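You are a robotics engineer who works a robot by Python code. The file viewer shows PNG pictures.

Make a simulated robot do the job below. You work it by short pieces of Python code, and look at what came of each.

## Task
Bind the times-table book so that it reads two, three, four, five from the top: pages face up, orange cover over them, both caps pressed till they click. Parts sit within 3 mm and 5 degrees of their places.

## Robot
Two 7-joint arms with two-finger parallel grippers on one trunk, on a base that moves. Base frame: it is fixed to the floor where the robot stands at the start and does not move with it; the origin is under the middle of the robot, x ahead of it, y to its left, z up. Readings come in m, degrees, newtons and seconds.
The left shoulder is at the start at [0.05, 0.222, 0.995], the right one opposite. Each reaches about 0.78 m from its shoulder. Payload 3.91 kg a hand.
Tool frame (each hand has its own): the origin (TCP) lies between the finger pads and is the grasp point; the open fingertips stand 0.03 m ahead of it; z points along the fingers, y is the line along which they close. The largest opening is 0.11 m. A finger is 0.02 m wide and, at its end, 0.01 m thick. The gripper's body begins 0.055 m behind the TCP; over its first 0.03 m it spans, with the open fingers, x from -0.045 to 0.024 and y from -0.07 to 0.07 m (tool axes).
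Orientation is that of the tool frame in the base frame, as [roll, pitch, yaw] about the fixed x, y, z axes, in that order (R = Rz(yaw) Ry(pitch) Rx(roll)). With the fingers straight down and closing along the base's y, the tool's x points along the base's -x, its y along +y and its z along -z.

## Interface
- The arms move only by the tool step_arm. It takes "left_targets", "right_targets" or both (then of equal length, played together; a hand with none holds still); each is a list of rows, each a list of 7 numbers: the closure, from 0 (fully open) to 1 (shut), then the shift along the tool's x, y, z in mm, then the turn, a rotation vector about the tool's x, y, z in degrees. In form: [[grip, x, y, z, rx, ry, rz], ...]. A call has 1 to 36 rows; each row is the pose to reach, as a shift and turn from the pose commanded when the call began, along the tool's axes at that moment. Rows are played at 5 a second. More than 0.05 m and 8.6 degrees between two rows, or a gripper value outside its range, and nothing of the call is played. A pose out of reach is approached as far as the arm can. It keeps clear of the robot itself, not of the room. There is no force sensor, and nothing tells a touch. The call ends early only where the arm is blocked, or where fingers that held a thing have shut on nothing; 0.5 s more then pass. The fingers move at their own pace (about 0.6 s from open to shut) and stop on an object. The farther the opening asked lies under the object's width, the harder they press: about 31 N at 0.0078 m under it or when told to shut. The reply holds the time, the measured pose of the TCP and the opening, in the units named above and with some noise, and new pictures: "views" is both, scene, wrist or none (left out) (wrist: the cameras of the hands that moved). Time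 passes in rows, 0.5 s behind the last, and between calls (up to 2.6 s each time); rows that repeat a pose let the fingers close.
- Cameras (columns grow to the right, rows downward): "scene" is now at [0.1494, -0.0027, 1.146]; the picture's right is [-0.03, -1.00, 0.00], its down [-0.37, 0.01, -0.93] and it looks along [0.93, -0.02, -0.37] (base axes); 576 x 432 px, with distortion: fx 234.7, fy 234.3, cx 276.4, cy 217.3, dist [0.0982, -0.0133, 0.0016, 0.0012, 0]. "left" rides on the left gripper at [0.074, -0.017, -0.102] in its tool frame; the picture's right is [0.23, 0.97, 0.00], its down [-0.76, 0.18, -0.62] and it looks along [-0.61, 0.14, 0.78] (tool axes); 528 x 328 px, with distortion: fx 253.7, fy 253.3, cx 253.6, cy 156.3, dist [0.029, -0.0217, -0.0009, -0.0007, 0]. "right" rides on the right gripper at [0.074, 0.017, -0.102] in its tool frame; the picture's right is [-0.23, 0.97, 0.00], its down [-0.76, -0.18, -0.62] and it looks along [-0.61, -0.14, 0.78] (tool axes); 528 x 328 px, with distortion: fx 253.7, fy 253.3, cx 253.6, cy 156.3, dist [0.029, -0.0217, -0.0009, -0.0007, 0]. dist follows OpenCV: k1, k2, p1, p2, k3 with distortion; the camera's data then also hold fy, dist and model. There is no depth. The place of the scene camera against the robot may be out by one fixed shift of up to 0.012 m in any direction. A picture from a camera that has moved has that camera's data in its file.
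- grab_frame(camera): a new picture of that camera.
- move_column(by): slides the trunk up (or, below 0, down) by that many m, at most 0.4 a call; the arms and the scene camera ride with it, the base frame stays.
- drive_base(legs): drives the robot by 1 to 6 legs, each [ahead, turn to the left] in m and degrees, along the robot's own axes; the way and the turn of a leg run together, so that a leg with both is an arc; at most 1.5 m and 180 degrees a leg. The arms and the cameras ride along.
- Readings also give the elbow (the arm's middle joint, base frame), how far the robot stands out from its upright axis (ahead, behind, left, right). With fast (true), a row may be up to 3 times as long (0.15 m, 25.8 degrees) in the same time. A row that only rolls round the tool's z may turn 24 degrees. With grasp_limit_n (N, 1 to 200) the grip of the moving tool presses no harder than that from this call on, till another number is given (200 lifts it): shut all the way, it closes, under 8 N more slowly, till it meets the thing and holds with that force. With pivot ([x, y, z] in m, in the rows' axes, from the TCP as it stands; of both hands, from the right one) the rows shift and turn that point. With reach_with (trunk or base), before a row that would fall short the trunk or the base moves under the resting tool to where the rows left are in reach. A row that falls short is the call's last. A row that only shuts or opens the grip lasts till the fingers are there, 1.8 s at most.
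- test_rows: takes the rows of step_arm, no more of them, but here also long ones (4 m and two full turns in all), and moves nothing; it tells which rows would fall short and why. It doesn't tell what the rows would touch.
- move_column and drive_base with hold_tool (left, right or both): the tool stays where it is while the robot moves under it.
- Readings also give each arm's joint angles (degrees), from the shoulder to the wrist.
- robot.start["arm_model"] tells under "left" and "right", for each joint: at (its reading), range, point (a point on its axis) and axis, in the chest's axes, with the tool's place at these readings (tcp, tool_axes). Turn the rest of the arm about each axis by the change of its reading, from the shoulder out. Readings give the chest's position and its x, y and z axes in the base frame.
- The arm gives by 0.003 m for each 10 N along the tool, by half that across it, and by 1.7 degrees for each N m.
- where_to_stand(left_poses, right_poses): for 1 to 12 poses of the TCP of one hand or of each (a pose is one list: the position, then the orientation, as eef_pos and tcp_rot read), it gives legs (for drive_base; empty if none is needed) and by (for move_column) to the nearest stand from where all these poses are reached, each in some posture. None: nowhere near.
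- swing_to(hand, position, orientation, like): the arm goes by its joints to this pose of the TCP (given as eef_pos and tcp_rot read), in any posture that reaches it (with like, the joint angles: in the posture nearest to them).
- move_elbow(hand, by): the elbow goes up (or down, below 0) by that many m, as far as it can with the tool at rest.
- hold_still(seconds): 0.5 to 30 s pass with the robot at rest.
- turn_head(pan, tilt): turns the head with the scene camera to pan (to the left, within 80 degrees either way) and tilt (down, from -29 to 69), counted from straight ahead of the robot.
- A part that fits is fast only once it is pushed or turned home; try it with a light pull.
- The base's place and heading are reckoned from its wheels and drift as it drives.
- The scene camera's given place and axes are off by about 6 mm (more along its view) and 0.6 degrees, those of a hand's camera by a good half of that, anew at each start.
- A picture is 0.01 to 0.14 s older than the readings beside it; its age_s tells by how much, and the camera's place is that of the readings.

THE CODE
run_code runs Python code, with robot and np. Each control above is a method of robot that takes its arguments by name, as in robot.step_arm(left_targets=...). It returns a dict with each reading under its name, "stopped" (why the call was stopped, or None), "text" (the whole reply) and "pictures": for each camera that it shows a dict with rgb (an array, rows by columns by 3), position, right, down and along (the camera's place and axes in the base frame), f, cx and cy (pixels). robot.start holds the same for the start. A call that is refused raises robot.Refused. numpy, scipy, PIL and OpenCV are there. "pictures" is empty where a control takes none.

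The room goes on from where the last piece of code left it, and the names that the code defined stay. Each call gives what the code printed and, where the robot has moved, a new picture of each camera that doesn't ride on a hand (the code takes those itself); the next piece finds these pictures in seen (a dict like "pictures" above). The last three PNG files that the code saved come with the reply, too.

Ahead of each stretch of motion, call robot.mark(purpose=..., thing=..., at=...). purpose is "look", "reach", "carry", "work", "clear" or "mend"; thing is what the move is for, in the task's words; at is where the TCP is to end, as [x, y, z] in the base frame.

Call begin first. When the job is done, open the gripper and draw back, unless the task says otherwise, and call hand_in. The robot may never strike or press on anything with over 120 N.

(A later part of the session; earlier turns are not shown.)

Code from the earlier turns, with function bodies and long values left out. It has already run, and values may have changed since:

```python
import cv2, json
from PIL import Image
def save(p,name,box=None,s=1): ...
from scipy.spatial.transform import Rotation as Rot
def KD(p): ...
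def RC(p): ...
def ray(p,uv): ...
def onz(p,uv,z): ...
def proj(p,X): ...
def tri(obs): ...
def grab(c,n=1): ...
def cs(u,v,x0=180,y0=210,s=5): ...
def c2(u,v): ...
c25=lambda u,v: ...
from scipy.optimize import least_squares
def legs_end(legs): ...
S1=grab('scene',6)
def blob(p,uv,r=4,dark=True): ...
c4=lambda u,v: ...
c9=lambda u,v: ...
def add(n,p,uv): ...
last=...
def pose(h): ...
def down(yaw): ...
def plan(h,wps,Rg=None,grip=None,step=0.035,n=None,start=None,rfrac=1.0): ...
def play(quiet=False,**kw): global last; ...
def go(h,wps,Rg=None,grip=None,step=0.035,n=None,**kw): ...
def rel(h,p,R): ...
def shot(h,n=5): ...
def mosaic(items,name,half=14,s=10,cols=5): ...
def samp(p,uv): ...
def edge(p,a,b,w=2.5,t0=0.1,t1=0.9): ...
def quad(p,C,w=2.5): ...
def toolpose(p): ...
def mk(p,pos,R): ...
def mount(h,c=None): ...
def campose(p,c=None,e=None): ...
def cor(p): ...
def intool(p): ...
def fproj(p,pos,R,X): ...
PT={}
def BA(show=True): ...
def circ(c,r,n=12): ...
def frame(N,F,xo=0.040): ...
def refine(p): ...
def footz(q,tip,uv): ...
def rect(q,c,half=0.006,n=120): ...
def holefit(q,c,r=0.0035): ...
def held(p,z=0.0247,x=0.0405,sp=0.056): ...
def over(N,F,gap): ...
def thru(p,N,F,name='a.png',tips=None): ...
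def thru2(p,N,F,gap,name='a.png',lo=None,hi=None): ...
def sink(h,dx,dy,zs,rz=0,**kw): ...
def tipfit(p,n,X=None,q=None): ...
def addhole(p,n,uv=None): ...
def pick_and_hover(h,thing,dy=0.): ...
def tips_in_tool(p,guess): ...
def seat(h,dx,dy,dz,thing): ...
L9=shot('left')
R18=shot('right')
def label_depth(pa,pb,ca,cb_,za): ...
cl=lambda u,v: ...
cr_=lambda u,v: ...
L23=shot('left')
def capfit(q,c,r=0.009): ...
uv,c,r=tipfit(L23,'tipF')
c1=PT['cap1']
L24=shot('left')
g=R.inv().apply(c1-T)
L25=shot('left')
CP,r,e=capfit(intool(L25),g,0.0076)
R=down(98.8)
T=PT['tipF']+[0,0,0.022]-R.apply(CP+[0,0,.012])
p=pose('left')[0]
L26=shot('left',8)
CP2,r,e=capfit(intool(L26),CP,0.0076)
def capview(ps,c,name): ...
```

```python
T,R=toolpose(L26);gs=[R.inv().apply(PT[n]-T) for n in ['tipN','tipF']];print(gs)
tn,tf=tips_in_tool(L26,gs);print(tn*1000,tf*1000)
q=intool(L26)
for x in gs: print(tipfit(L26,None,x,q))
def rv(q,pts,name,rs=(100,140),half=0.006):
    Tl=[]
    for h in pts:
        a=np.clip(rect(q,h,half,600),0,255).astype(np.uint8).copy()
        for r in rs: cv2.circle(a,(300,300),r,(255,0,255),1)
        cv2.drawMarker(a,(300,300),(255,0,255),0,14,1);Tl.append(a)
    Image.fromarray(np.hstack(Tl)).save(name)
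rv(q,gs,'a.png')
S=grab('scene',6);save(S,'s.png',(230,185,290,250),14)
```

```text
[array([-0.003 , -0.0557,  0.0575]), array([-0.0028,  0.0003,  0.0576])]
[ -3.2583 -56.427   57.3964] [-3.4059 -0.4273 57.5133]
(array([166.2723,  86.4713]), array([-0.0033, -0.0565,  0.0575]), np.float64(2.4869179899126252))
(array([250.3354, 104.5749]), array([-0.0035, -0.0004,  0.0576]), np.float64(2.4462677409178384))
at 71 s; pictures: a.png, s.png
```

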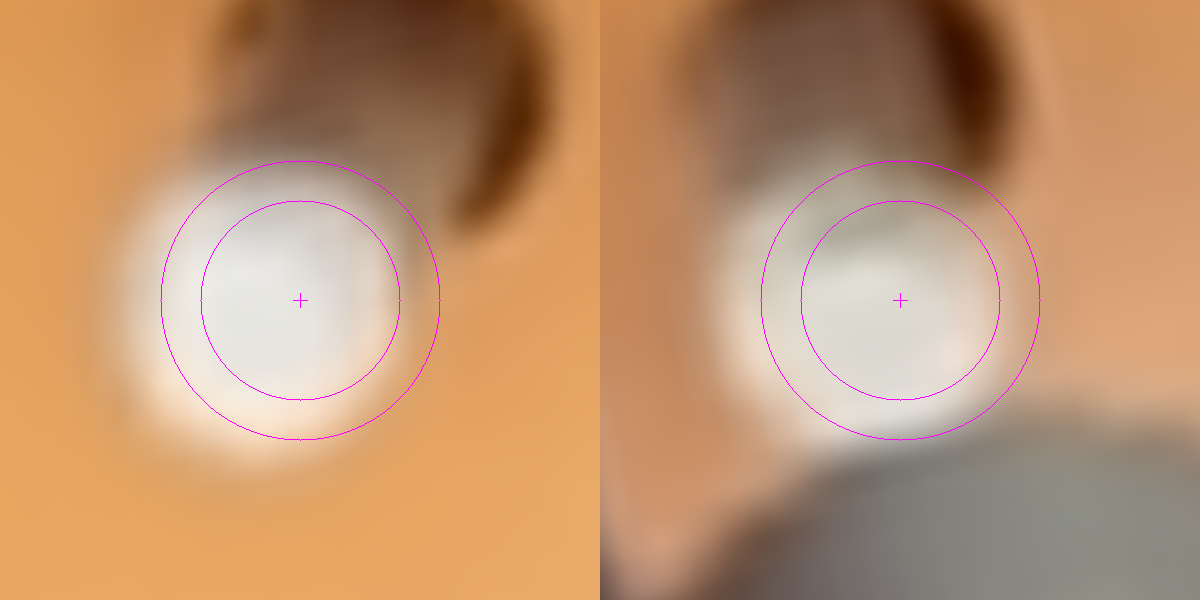

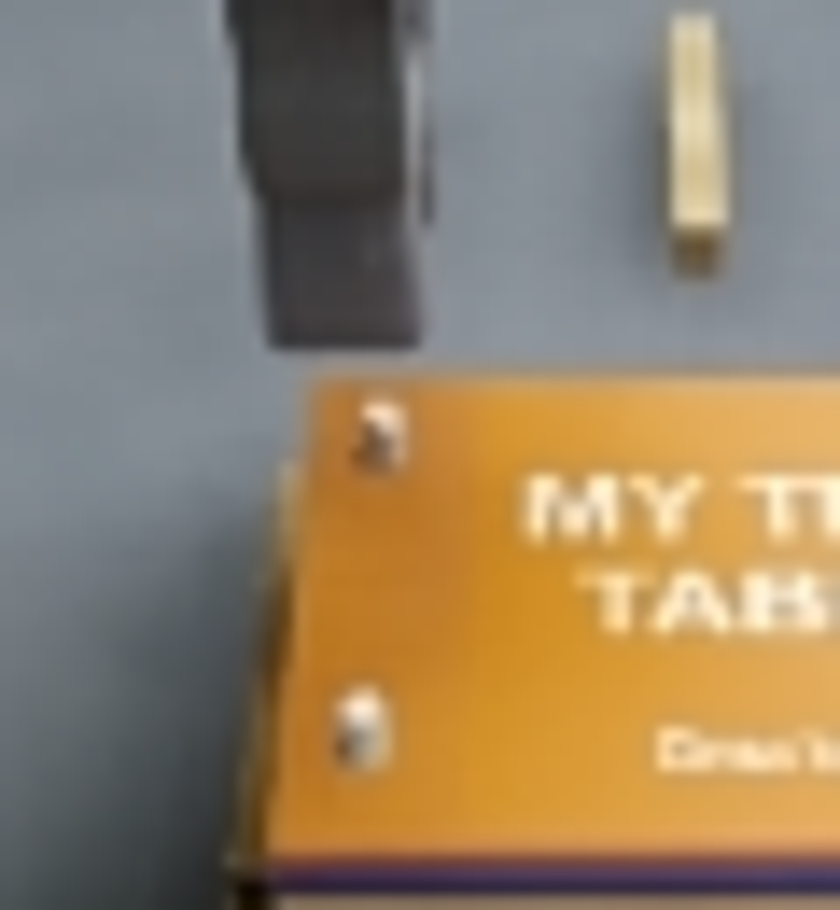

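```python
sink('left',-0.6,-1.1,[8,16,20.3])
L27=shot('left',8);save(L27,'b.png',s=2.5)
T,R=toolpose(L27);gs=[R.inv().apply(PT[n]-T) for n in ['tipN','tipF']];print(gs)
q=intool(L27);print(tipfit(L27,None,gs[0],q));rv(q,gs,'a.png')
```

```text
left [0.7543, -0.0266, 0.837] [180.0, 0.1, 98.7] 0.0157 [96.3, 16.7, -92.7, 82.0, 96.1, -89.8, -24.1] chest [0.2863, -0.1281, 0.9945] stopped: None
[array([-0.0026, -0.0545,  0.037 ]), array([-0.0022,  0.0015,  0.0372])]
(array([158.5128, 100.4708]), array([-0.003 , -0.0556,  0.037 ]), np.float64(2.1125114447729616))
at 72 s; pictures: scene, b.png, a.png
```

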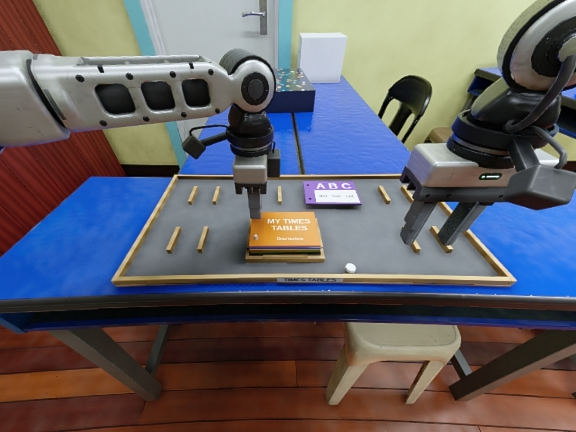

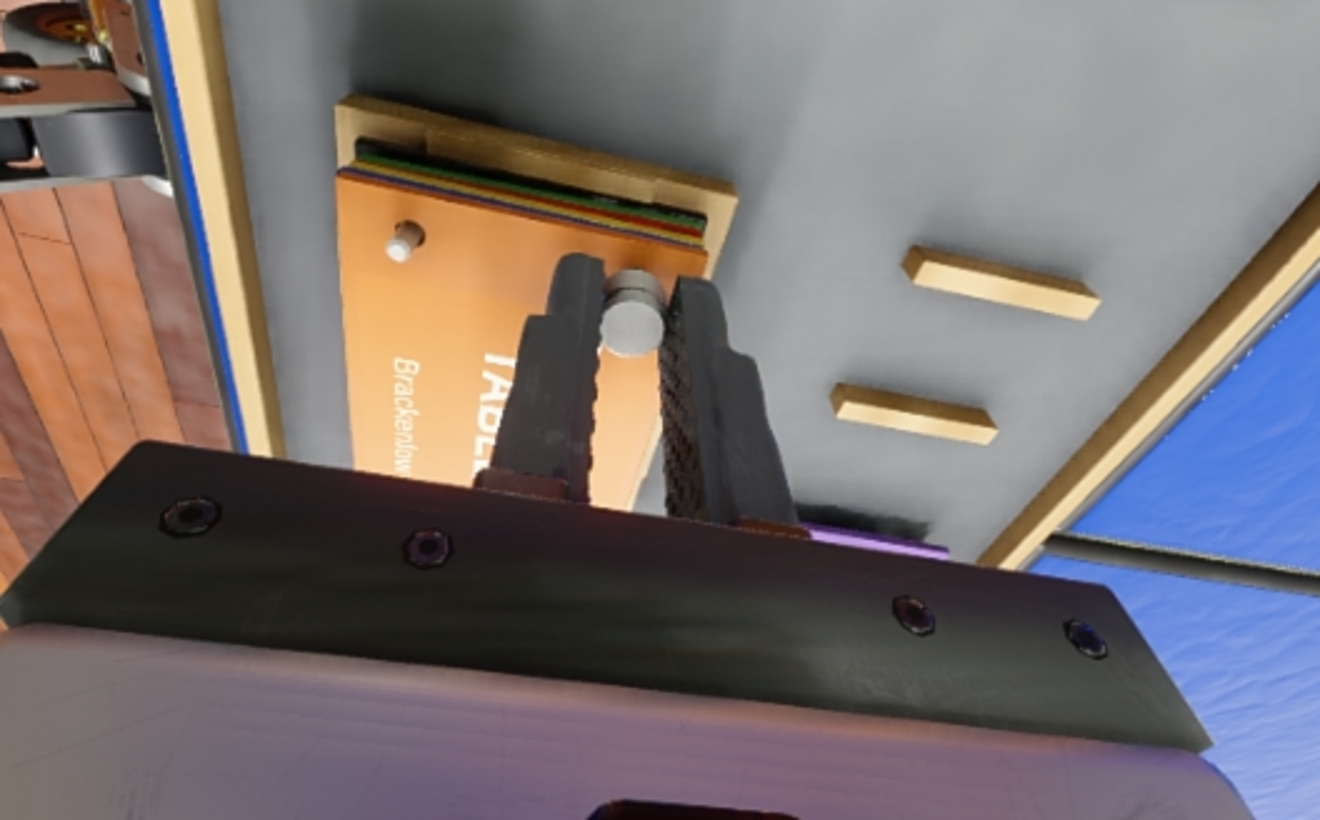

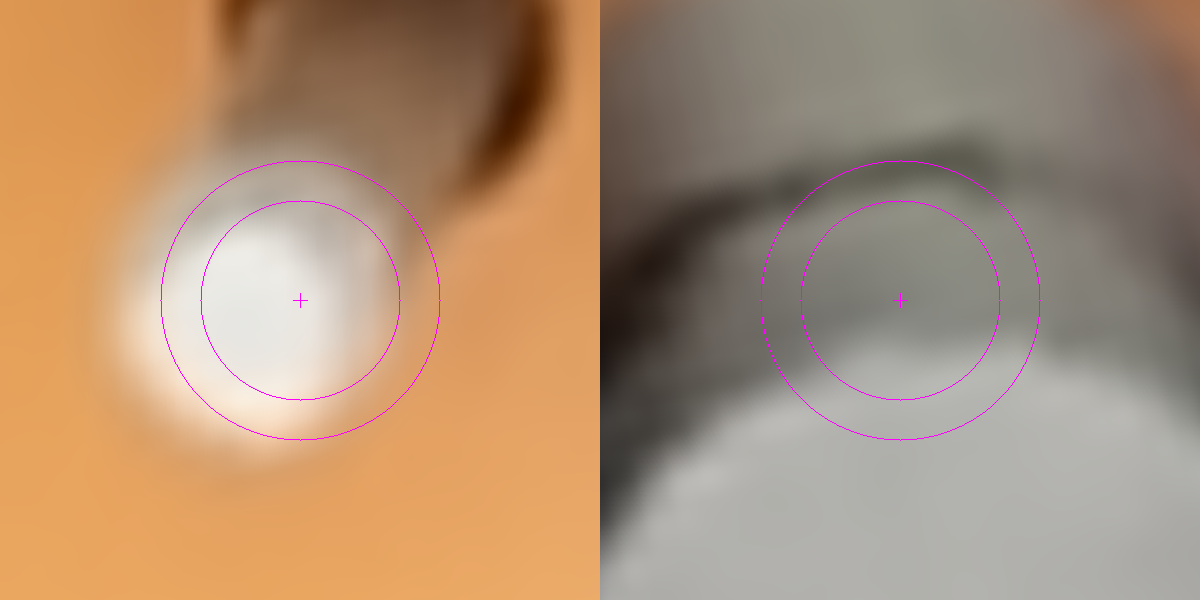

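```python
robot.mark(purpose='work',thing='first cap',at=[0.7543,-0.0266,0.825])
sink('left',0,0,[2.5,5,7.5,10])
L28=shot('left',8);save(L28,'b.png',(120,30,320,170),6)
def state(p,n,c):
    T,R=toolpose(p);g=R.inv().apply(PT[n]-T);q=intool(p);print('tcp',T,'tip pred',g*1000,'seen',tipfit(p,None,g,q),'cap',capfit(q,c,0.0076))
state(L28,'tipN',CP2);capview([L27,L28],CP2,'a.png')
```

```text
left [0.7548, -0.0265, 0.8273] [180.0, 0.2, 98.8] 0.0157 [95.3, 16.7, -93.0, 82.1, 95.3, -89.0, -24.1] chest [0.2862, -0.1281, 0.9945] stopped: None
tcp [ 0.7546 -0.0264  0.8276] tip pred [ -2.699  -55.1913  27.3528] seen (array([153.1988, 107.229 ]), array([-0.0024, -0.0557,  0.0274]), np.float64(2.098906578384008)) cap (array([-0.0026,  0.0007,  0.0225]), np.float64(7.693254216876908), np.float64(0.13965764948789827))
at 73 s; pictures: scene, b.png, a.png
```

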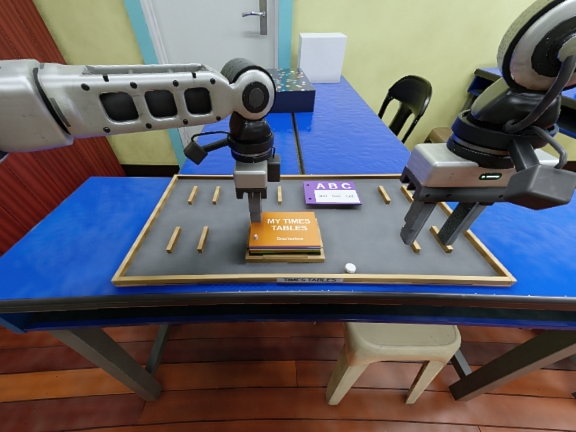

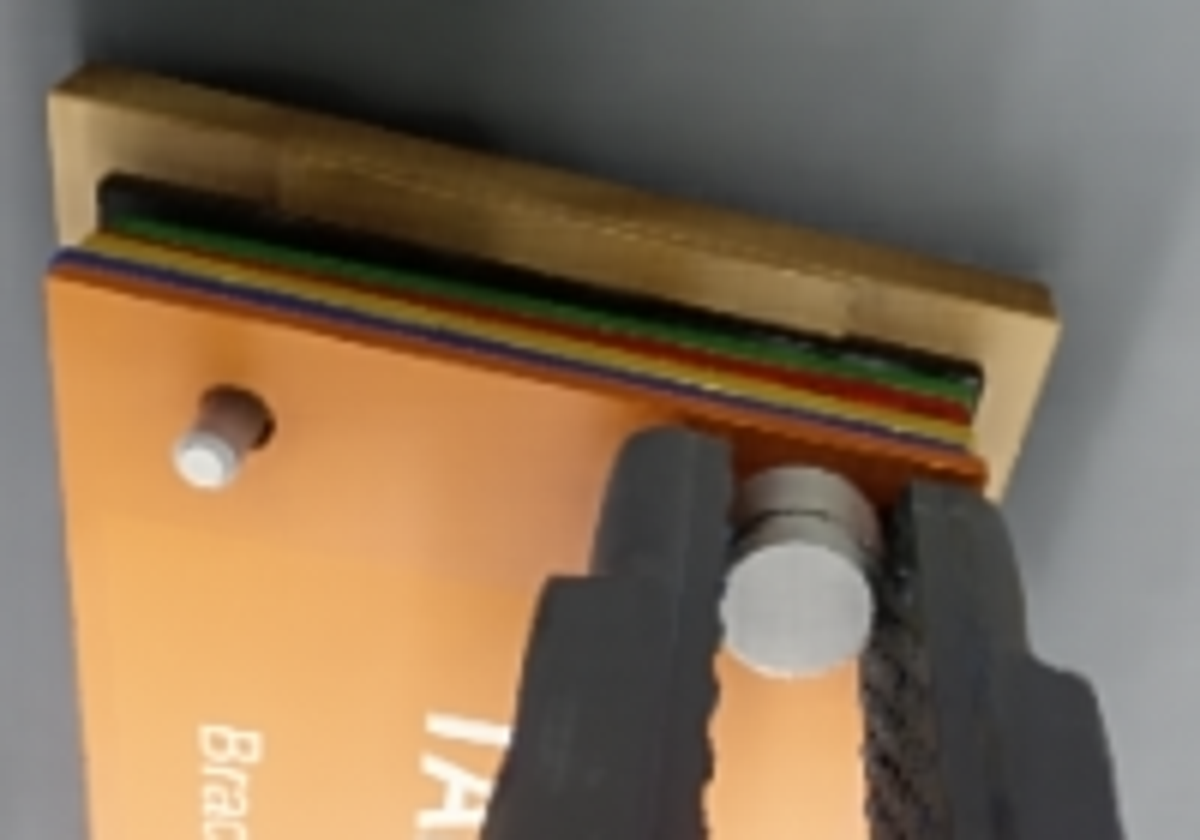

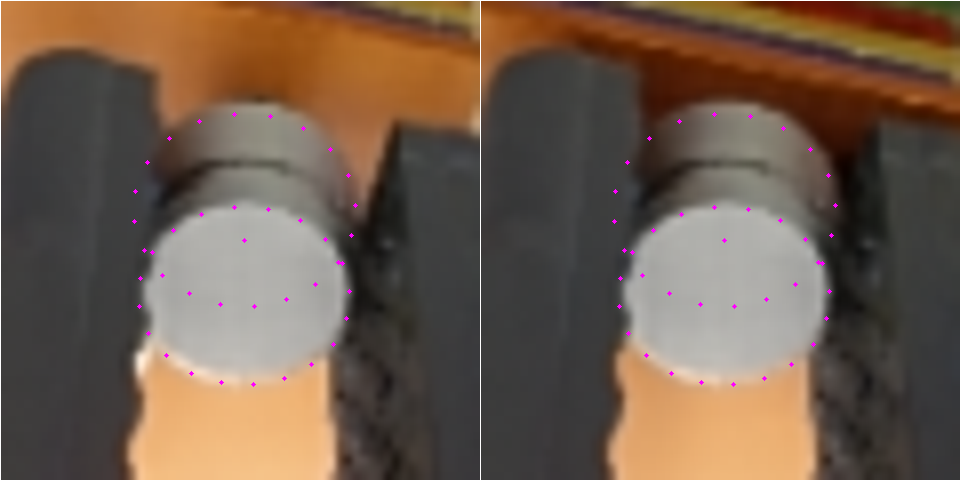

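```python
r=sink('left',0,0,[3,6,9,11]);print(r['text'])
L29=shot('left',8);save(L29,'b.png',(120,30,320,170),6)
state(L29,'tipN',CP2);capview([L28,L29],CP2,'a.png')
```

```text
left [0.7547, -0.0267, 0.8258] [179.4, 0.2, 98.7] 0.0157 [95.0, 16.8, -93.0, 82.4, 94.7, -88.7, -23.9] chest [0.2837, -0.1291, 0.9948] stopped: None
time_s: 74.0
left_eef_pos: [0.7547, -0.0267, 0.8258]
left_tcp_rot: [179.4, 0.2, 98.7]
left_gripper_width: 0.0157
left_joint angles: [95.0, 16.8, -93.0, 82.4, 94.7, -88.7, -23.9]
left_elbow: [0.5828, 0.2052, 1.0185]
right_eef_pos: [0.6792, -0.2866, 0.8851]
right_tcp_rot: [179.6, -0.1, -172.1]
right_gripper_width: 0.0393
right_joint angles: [118.1, 55.5, -106.6, 119.7, -72.8, 88.2, -118.2]
right_elbow: [0.5624, -0.5504, 1.0771]
left joints allow a turn about the tool's z of: [140.0, -200.0]
trunk travel left (down, up): [-0.237, 0.246]
robot x, y, heading: [0.2867, -0.1293, 7.9]
stands out: [0.534, 0.293, 0.35, 0.522]
chest position: [0.2837, -0.1291, 0.9948]
chest axes: [[0.9902, 0.1397, 0.0014], [-0.1397, 0.9902, 0.0], [-0.0014, -0.0002, 1.0]]
head pan, tilt: [-0.1, 42.1]
tcp [ 0.7546 -0.0272  0.8263] tip pred [ -1.9384 -55.2467  25.5471] seen (array([152.5351, 108.1904]), array([-0.002 , -0.0556,  0.0255]), np.float64(2.265907867532249)) cap (array([-0.0027,  0.0007,  0.0225]), np.float64(7.641386881021601), np.float64(0.1521469071367294))
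at 74 s; pictures: scene, b.png, a.png
```

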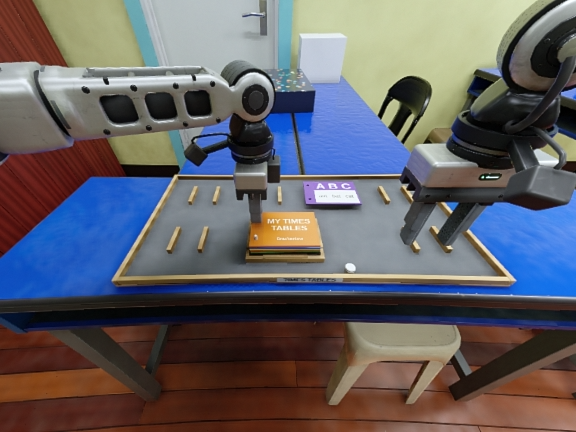

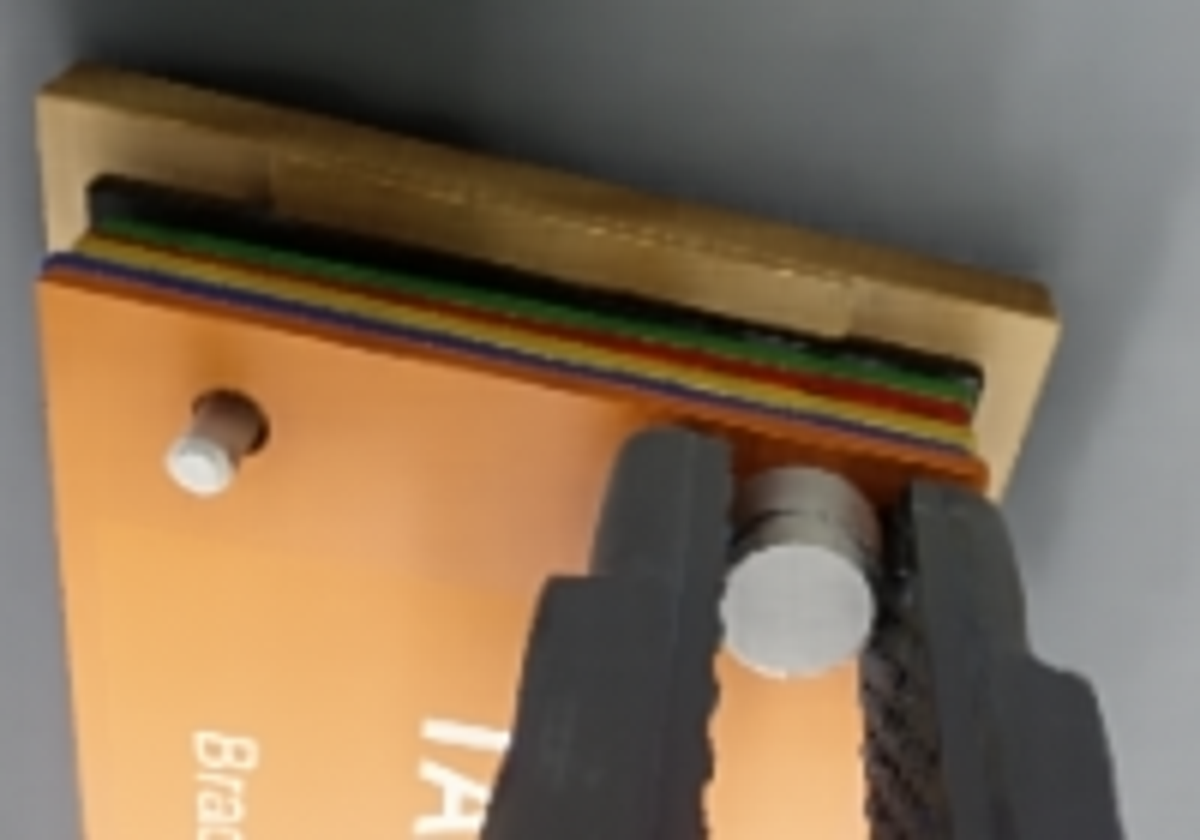

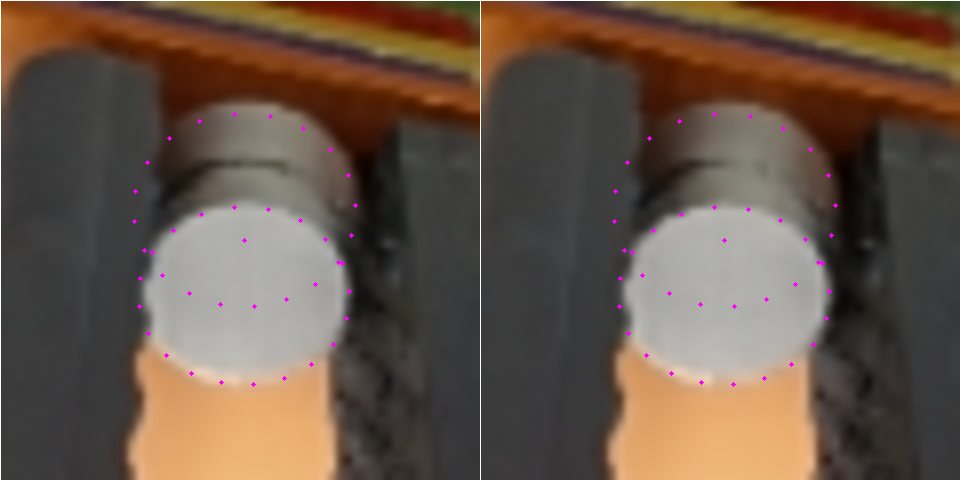

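```python
r=sink('left',0,0,[-3])
if r['chest position'][0]<0.2853 and r['left_eef_pos'][2]<0.8278:
    r=sink('left',0,0,[-5,-9])
L30=shot('left',8);save(L30,'b.png',(120,30,320,170),6)
state(L30,'tipN',CP2);capview([L29,L30],CP2,'a.png')
```

```text
left [0.7548, -0.0268, 0.8258] [179.5, 0.4, 98.6] 0.0153 [95.9, 16.8, -94.3, 82.4, 95.8, -87.8, -24.0] chest [0.284, -0.1292, 0.9949] stopped: None
left [0.755, -0.0268, 0.826] [180.0, 0.1, 98.6] 0.0153 [96.0, 16.7, -94.2, 82.2, 96.1, -88.1, -24.2] chest [0.2865, -0.1297, 0.9945] stopped: None
tcp [ 0.7546 -0.0271  0.8261] tip pred [ -2.1612 -55.032   25.8788] seen (array([152.6751, 107.7666]), array([-0.0019, -0.0556,  0.0259]), np.float64(2.260985796530283)) cap (array([-0.0026,  0.0008,  0.0225]), np.float64(7.599893710127304), np.float64(0.14562159858190604))
at 75 s; pictures: scene, b.png, a.png
```

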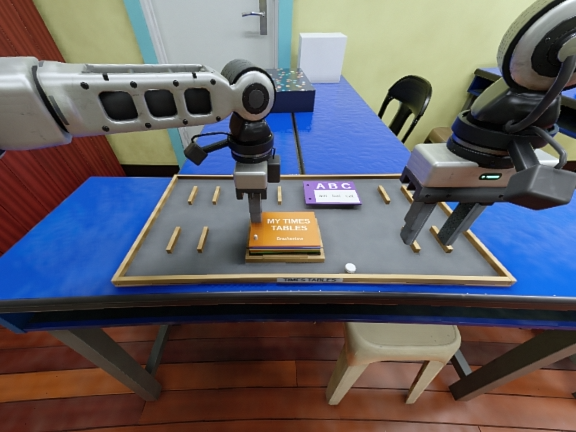

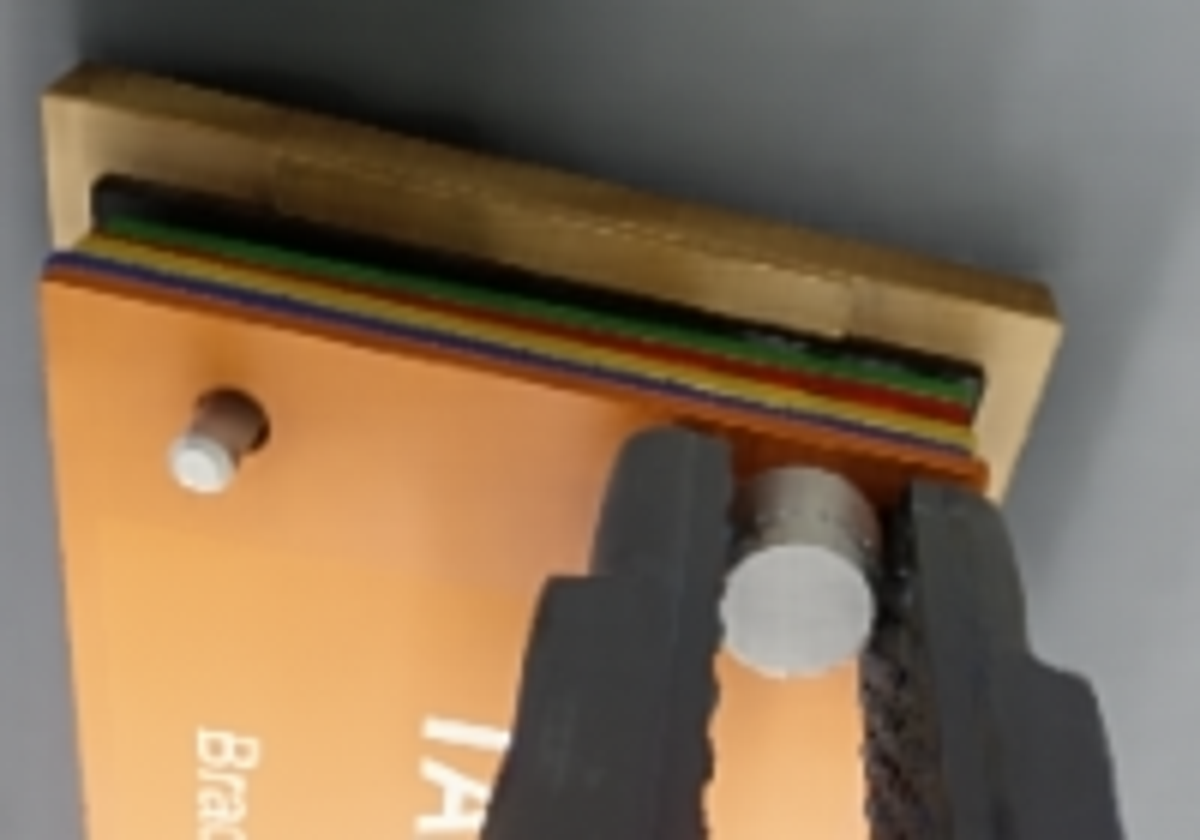

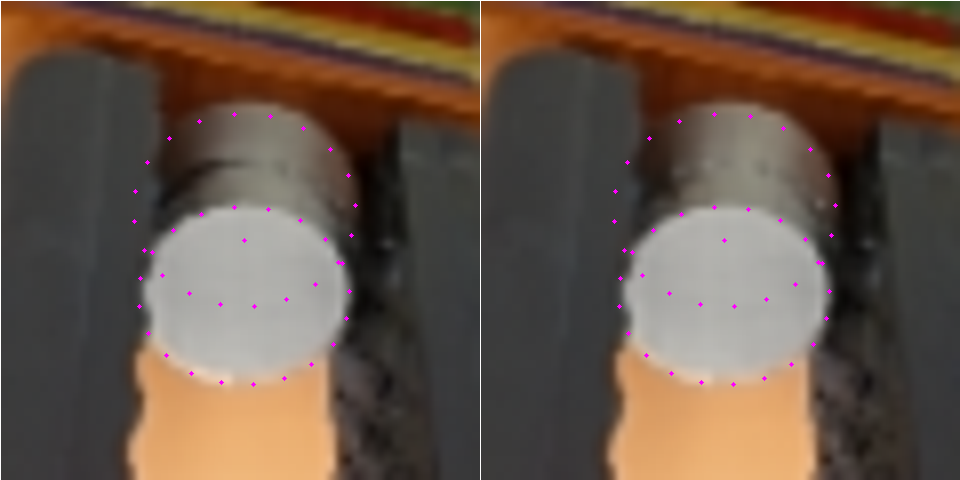

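```python
r=sink('left',0,0,[-1.5])
L31=shot('left',8);save(L31,'b.png',(120,30,320,170),6)
state(L31,'tipN',CP2)
def shift(pa,pb,box):
    a,b=[np.array(p['rgb'],np.float32).mean(2)[box[1]:box[3],box[0]:box[2]].copy() for p in (pa,pb)]
    return cv2.findTransformECC(a,b,np.eye(2,3,dtype=np.float32),cv2.MOTION_TRANSLATION,(3,100,1e-5),None,3)[1][:,2]
for nm,box in [('tip',(140,85,175,120)),('jig corner',(118,33,150,55)),('rail',(360,95,460,145)),('cap',(238,104,268,146))]: print(nm,shift(L28,L30,box),shift(L30,L31,box))
```

```text
left [0.7548, -0.0273, 0.8274] [179.9, 0.1, 98.6] 0.0153 [96.0, 16.7, -94.1, 82.3, 96.0, -88.2, -24.1] chest [0.2866, -0.1296, 0.9948] stopped: None
tcp [ 0.7544 -0.0269  0.8271] tip pred [ -2.2991 -54.8644  26.8426] seen (array([152.8502, 107.4154]), array([-0.0023, -0.0558,  0.0268]), np.float64(2.124531521556259)) cap (array([-0.0026,  0.0008,  0.0225]), np.float64(7.602628462193427), np.float64(0.14483951683584806))
tip [-0.6212  0.3924] [ 0.1782 -0.2779]
jig corner [-0.6597  0.1936] [ 0.6126 -0.3607]
rail [0.7764 0.0884] [-0.0813 -0.3712]
cap [-0.0301  0.0882] [-0.0099 -0.0174]
at 76 s; pictures: scene, b.png
```

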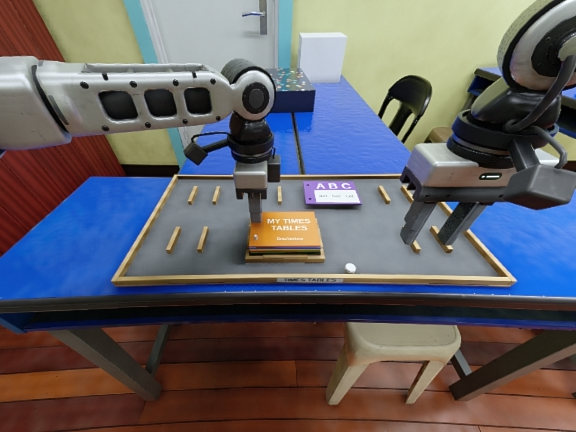

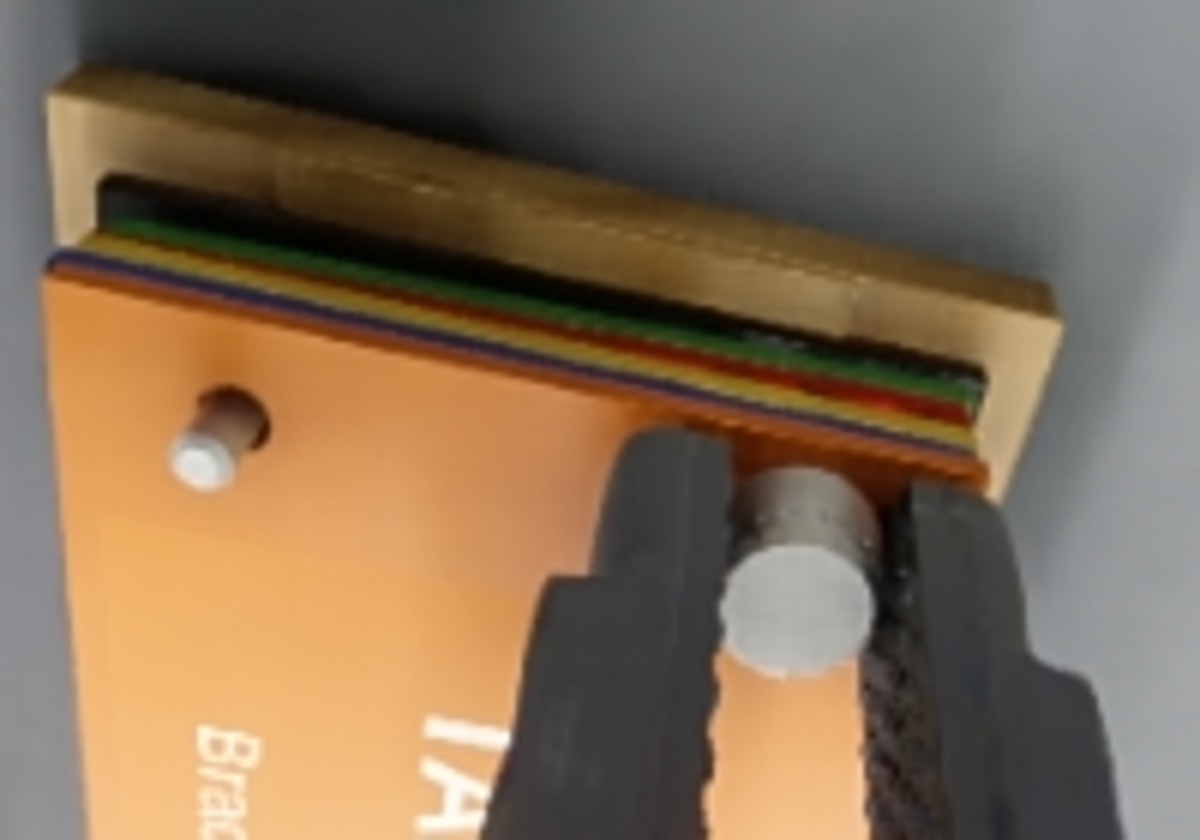

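```python
print('cover vs hand',shift(L30,L31,(150,145,175,180)),'stack edge',shift(L30,L31,(235,88,282,105)))
robot.mark(purpose='clear',thing='first cap',at=[0.72,0.17,0.93])
play(left_targets=[[1,0,0,3.5,0,0,0],[0.68,0,0,3.5,0,0,0]])
L32=shot('left',8)
for nm,box in [('tip',(140,85,175,120)),('jig corner',(118,33,150,55)),('cap',(242,104,264,146))]: print(nm,shift(L30,L32,box))
c2_=PT['cap2'];p=pose('left')[0]
robot.mark(purpose='reach',thing='second cap',at=[float(c2_[0]),float(c2_[1]),0.789])
play(left_targets=plan('left',[p+[0,0,.035],[0.745,0.04,0.90],[0.72,0.17,0.93]],n=9),right_targets=plan('right',[[c2_[0],c2_[1],0.835]],down(188.8),grip=0.68,n=9))
R19=shot('right');save(R19,'b.png',s=2.5);save(L32,'a.png',(120,30,320,170),6)
c,r,e=capfit(cor(R19),[c2_[0],c2_[1],0.7671]);print(c,r,e)
S=grab('scene',6);save(S,'s.png',(215,195,375,290),8)
```

```text
cover vs hand [ 0.2243 -0.6003] stack edge [-0.2832 -0.0476]
left [0.7542, -0.0267, 0.8247] [179.9, 0.1, 98.6] 0.0346 [95.9, 16.9, -94.1, 82.4, 95.9, -88.1, -24.1] chest [0.2863, -0.1295, 0.9949] stopped: None
tip [0.2149 2.7007]
jig corner [0.2847 2.2482]
cap [-0.6194  2.2226]
left [0.7179, 0.1699, 0.9312] [180.0, 0.3, 98.6] 0.0346 [105.8, 46.6, -88.7, 91.5, 101.5, -102.1, -43.2] chest [0.2855, -0.1286, 0.9962] stopped: None
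right [0.6828, -0.2045, 0.8352] [-179.7, -0.1, -171.4] 0.0362 [109.8, 39.4, -107.1, 115.4, -77.9, 80.2, -108.1] chest [0.2855, -0.1286, 0.9962] stopped: None
[ 0.6823 -0.2046  0.7671] 8.578660708709755 0.11513200064477225
at 78 s; pictures: scene, b.png, a.png, s.png
```

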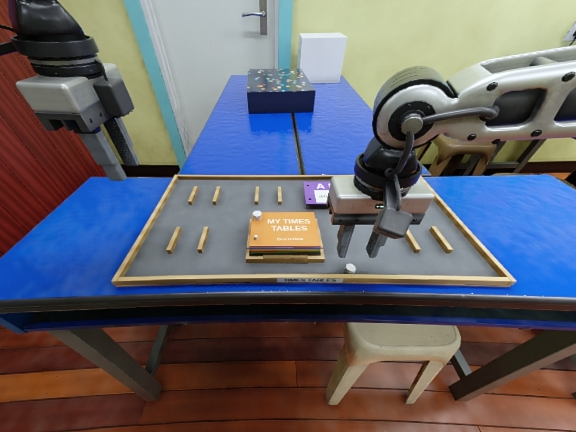

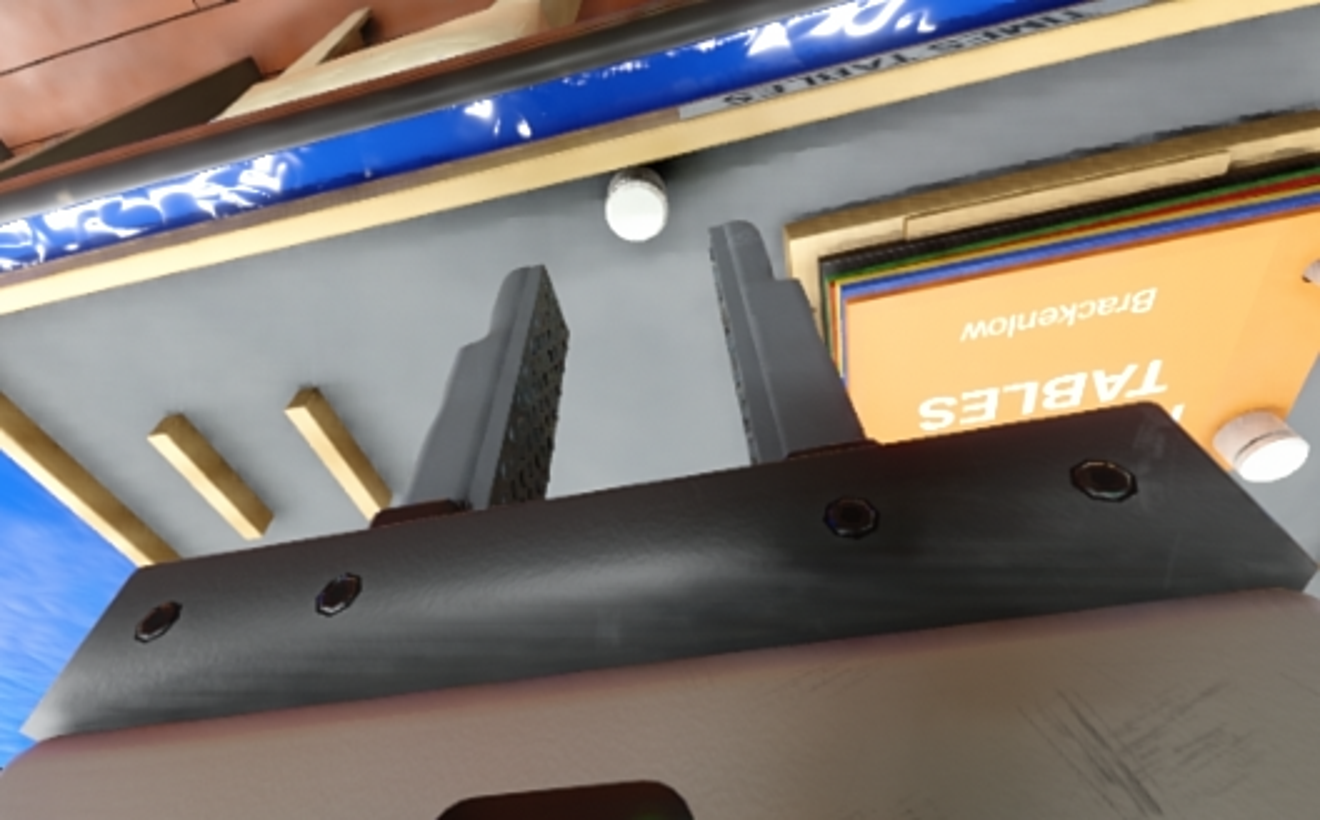

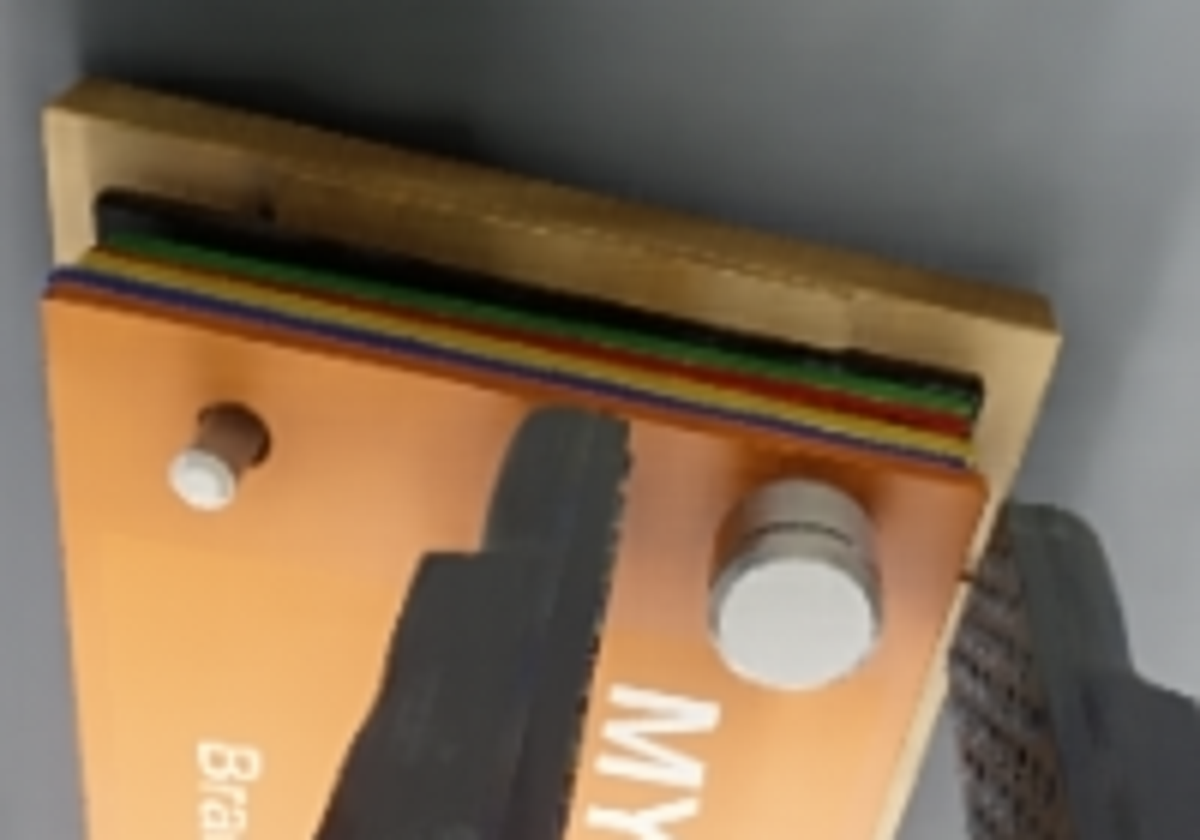

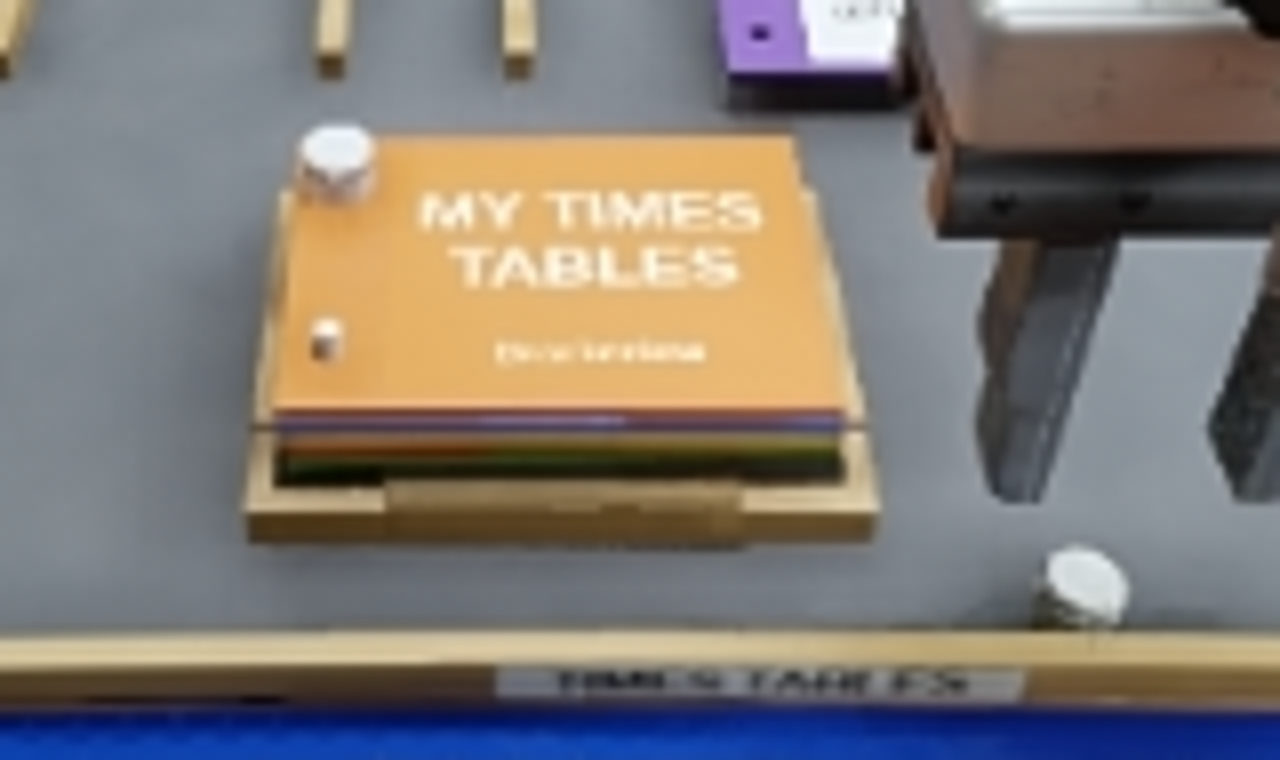

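```python
def pullcheck(pa,pb,static,book):
    q=cor(pa);X=[];D=[]
    for box,z in static:
        c=[(box[0]+box[2])/2,(box[1]+box[3])/2];X.append(onz(q,[c],z)[0]);D.append(shift(pa,pb,box))
    X=np.array(X);D=np.array(D);pos,R=campose(pa);T=pa['tp'][0]
    def mv(x,X):
        dR=Rot.from_rotvec(x[3:],degrees=True);return fproj(pa,T+dR.apply(pos-T)+x[:3]*1e-3,dR*R,X)-proj(q,X)
    s=least_squares(lambda x:np.r_[((mv(x,X)-D)/.05).ravel(),x[3:]/.3],np.zeros(6));print('hand moved',s.x,'res',np.abs(mv(s.x,X)-D).max())
    for nm,box,z in book:
        c=[(box[0]+box[2])/2,(box[1]+box[3])/2];print(nm,'if still',mv(s.x,onz(q,[c],z))[0],'seen',shift(pa,pb,box))
st=[((118,33,146,54),.766),((284,66,308,88),.766),((362,96,390,122),.762),((436,112,464,140),.762),((330,152,356,178),.762),((392,166,418,194),.762)]
pullcheck(L30,L31,st,[('near tip',(140,88,172,118),.796),('text',(150,145,175,180),.792),('stack edge',(240,90,286,106),.782),('near corner',(120,68,140,86),.79),('far corner',(272,88,290,110),.782)])
a,b=[np.array(p['rgb'])[30:200,110:470] for p in (L30,L31)]
Image.fromarray(np.clip(128+4*(b-a),0,255).astype(np.uint8)).resize((1440,680),Image.BICUBIC).save('a.png')
```

```text
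hand moved [-0.365  -0.1976  0.5127  0.0962 -0.1517  0.0814] res 0.3113701787659693
near tip if still [ 0.7411 -0.4591] seen [ 0.162 -0.292]
text if still [ 0.4585 -0.4091] seen [ 0.2243 -0.6003]
stack edge if still [ 0.4377 -0.4057] seen [0.064  0.0534]
near corner if still [ 0.7673 -0.4352] seen [ 0.5928 -0.5913]
far corner if still [ 0.3815 -0.4083] seen [0.0779 0.0874]
at 78 s; pictures: a.png
```

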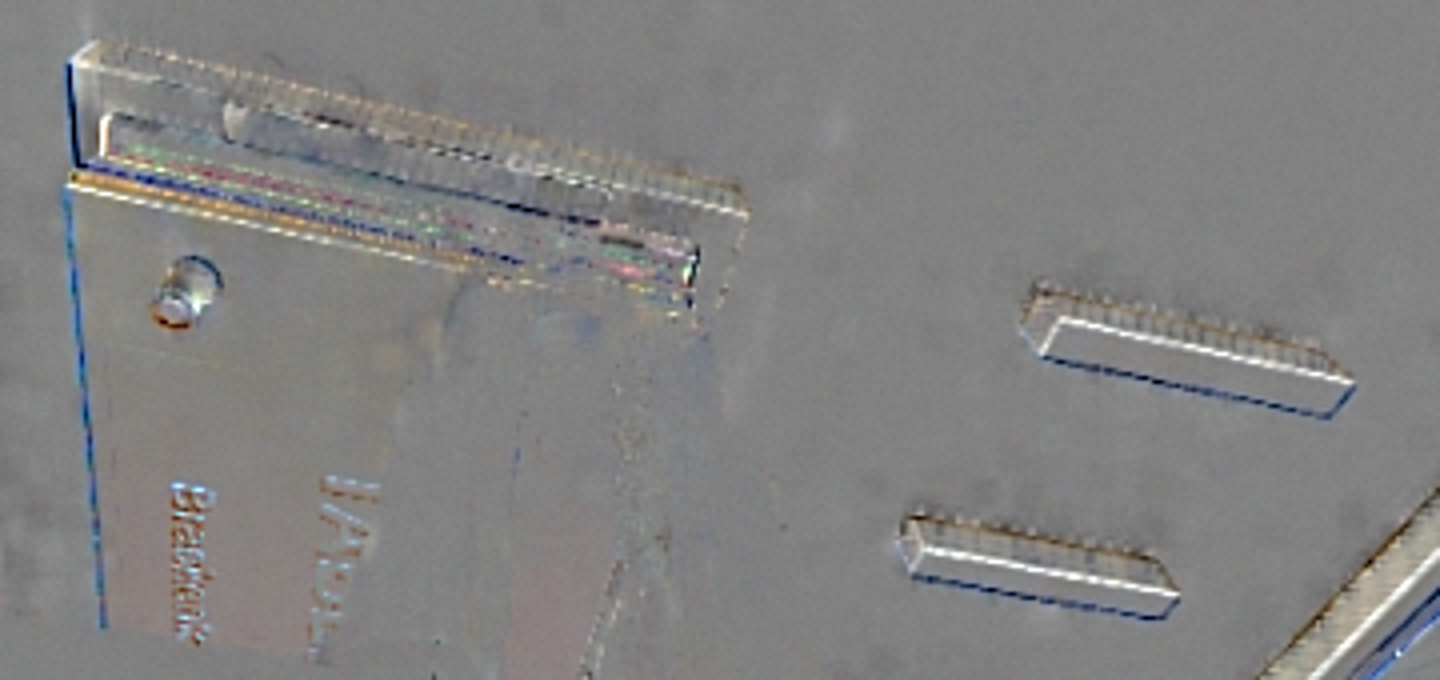

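```python
pullcheck(L30,L32,st,[]);pullcheck(L30,L28,st,[]);pullcheck(L30,L29,st,[])
q=cor(R19);T,R=toolpose(R19)
print('rim from cap',R.inv().apply(onz(q,[c25(560,182),c25(700,148)],0.768)-c)*1000)
refine(R19);cap2=c.copy()
go('right',[[c[0],c[1],0.7893]],down(188.8),step=0.02)
R20=shot('right');save(R20,'b.png',s=2.5)
T,R=toolpose(R20);g=R.inv().apply(cap2-T);print(g,capfit(intool(R20),g,0.008))
```

```text
hand moved [-0.6805  0.4963 -0.2371  0.6583 -0.1997  0.0591] res 0.4310774141898719
hand moved [-0.2335  0.3477  0.9429 -0.1521 -0.1234  0.1663] res 0.5285590335910229
hand moved [-0.0243  0.0358 -0.0156 -0.0306 -0.3226  0.0373] res 0.26398118781958146
rim from cap [[ 12.8238 -17.7797  -0.803 ]
 [ 13.0851  19.9245  -0.9847]]
right [0.6828, -0.206, 0.7877] [179.8, 0.0, -171.2] 0.0362 [105.6, 38.6, -111.5, 115.9, -83.7, 74.3, -106.8] chest [0.2854, -0.1287, 0.9959] stopped: None
[0.0002 0.0009 0.021 ] (array([ 0.    , -0.0019,  0.021 ]), np.float64(9.001347354227406), np.float64(1.0144810118609007))
at 79 s; pictures: scene, b.png
```

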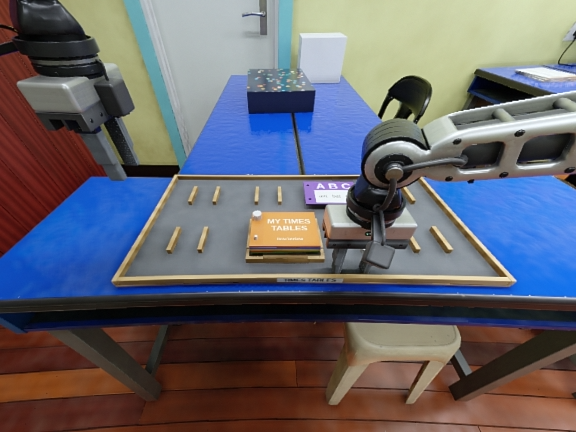

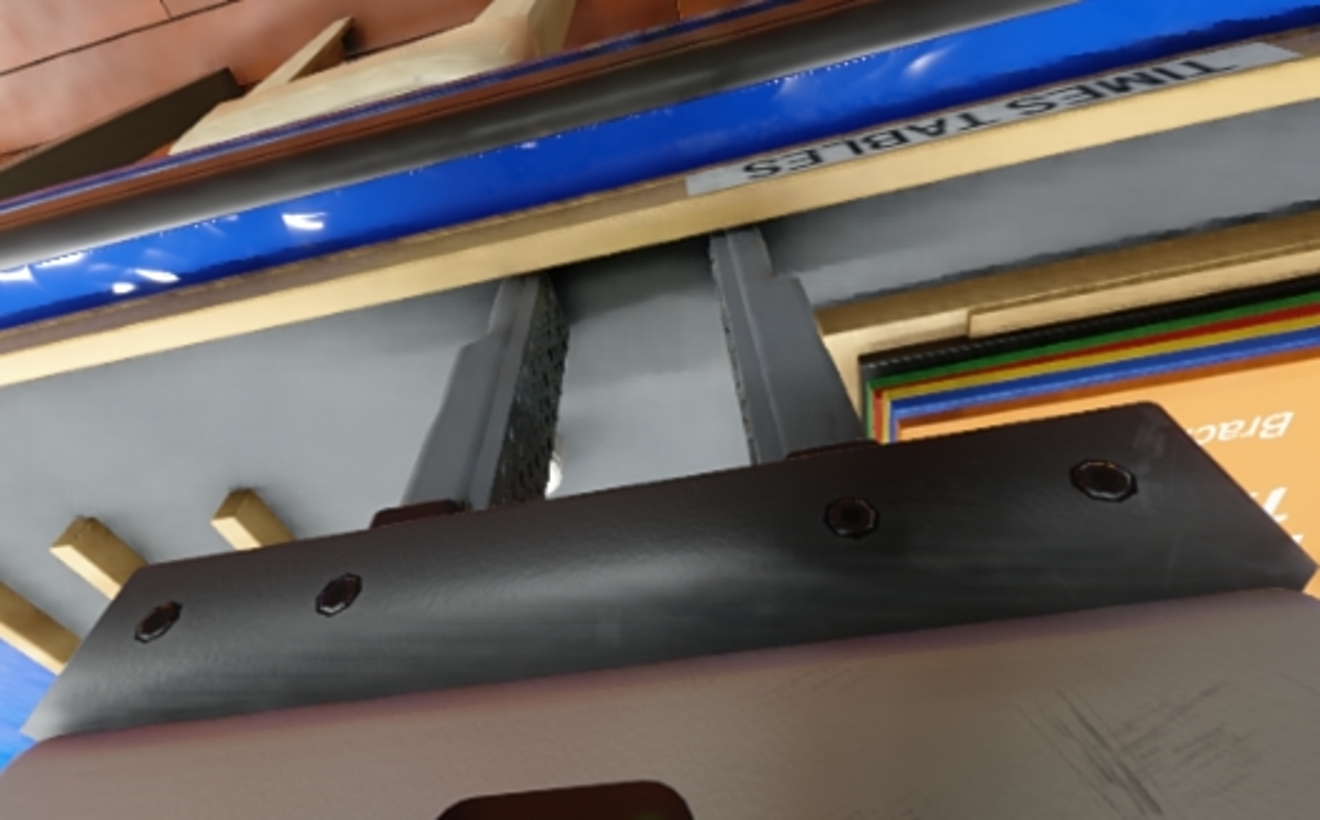

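```python
R21=shot('right');save(R21,'b.png',(150,90,350,220),6)
print(onz(cor(R21),[c25(560,476)],0.767))
S=grab('scene',6);save(S,'s.png',(290,180,450,295),8)
L33=shot('left');save(L33,'a.png',s=2)
```

```text
[[ 0.7353 -0.23    0.767 ]]
at 79 s; pictures: b.png, s.png, a.png
```

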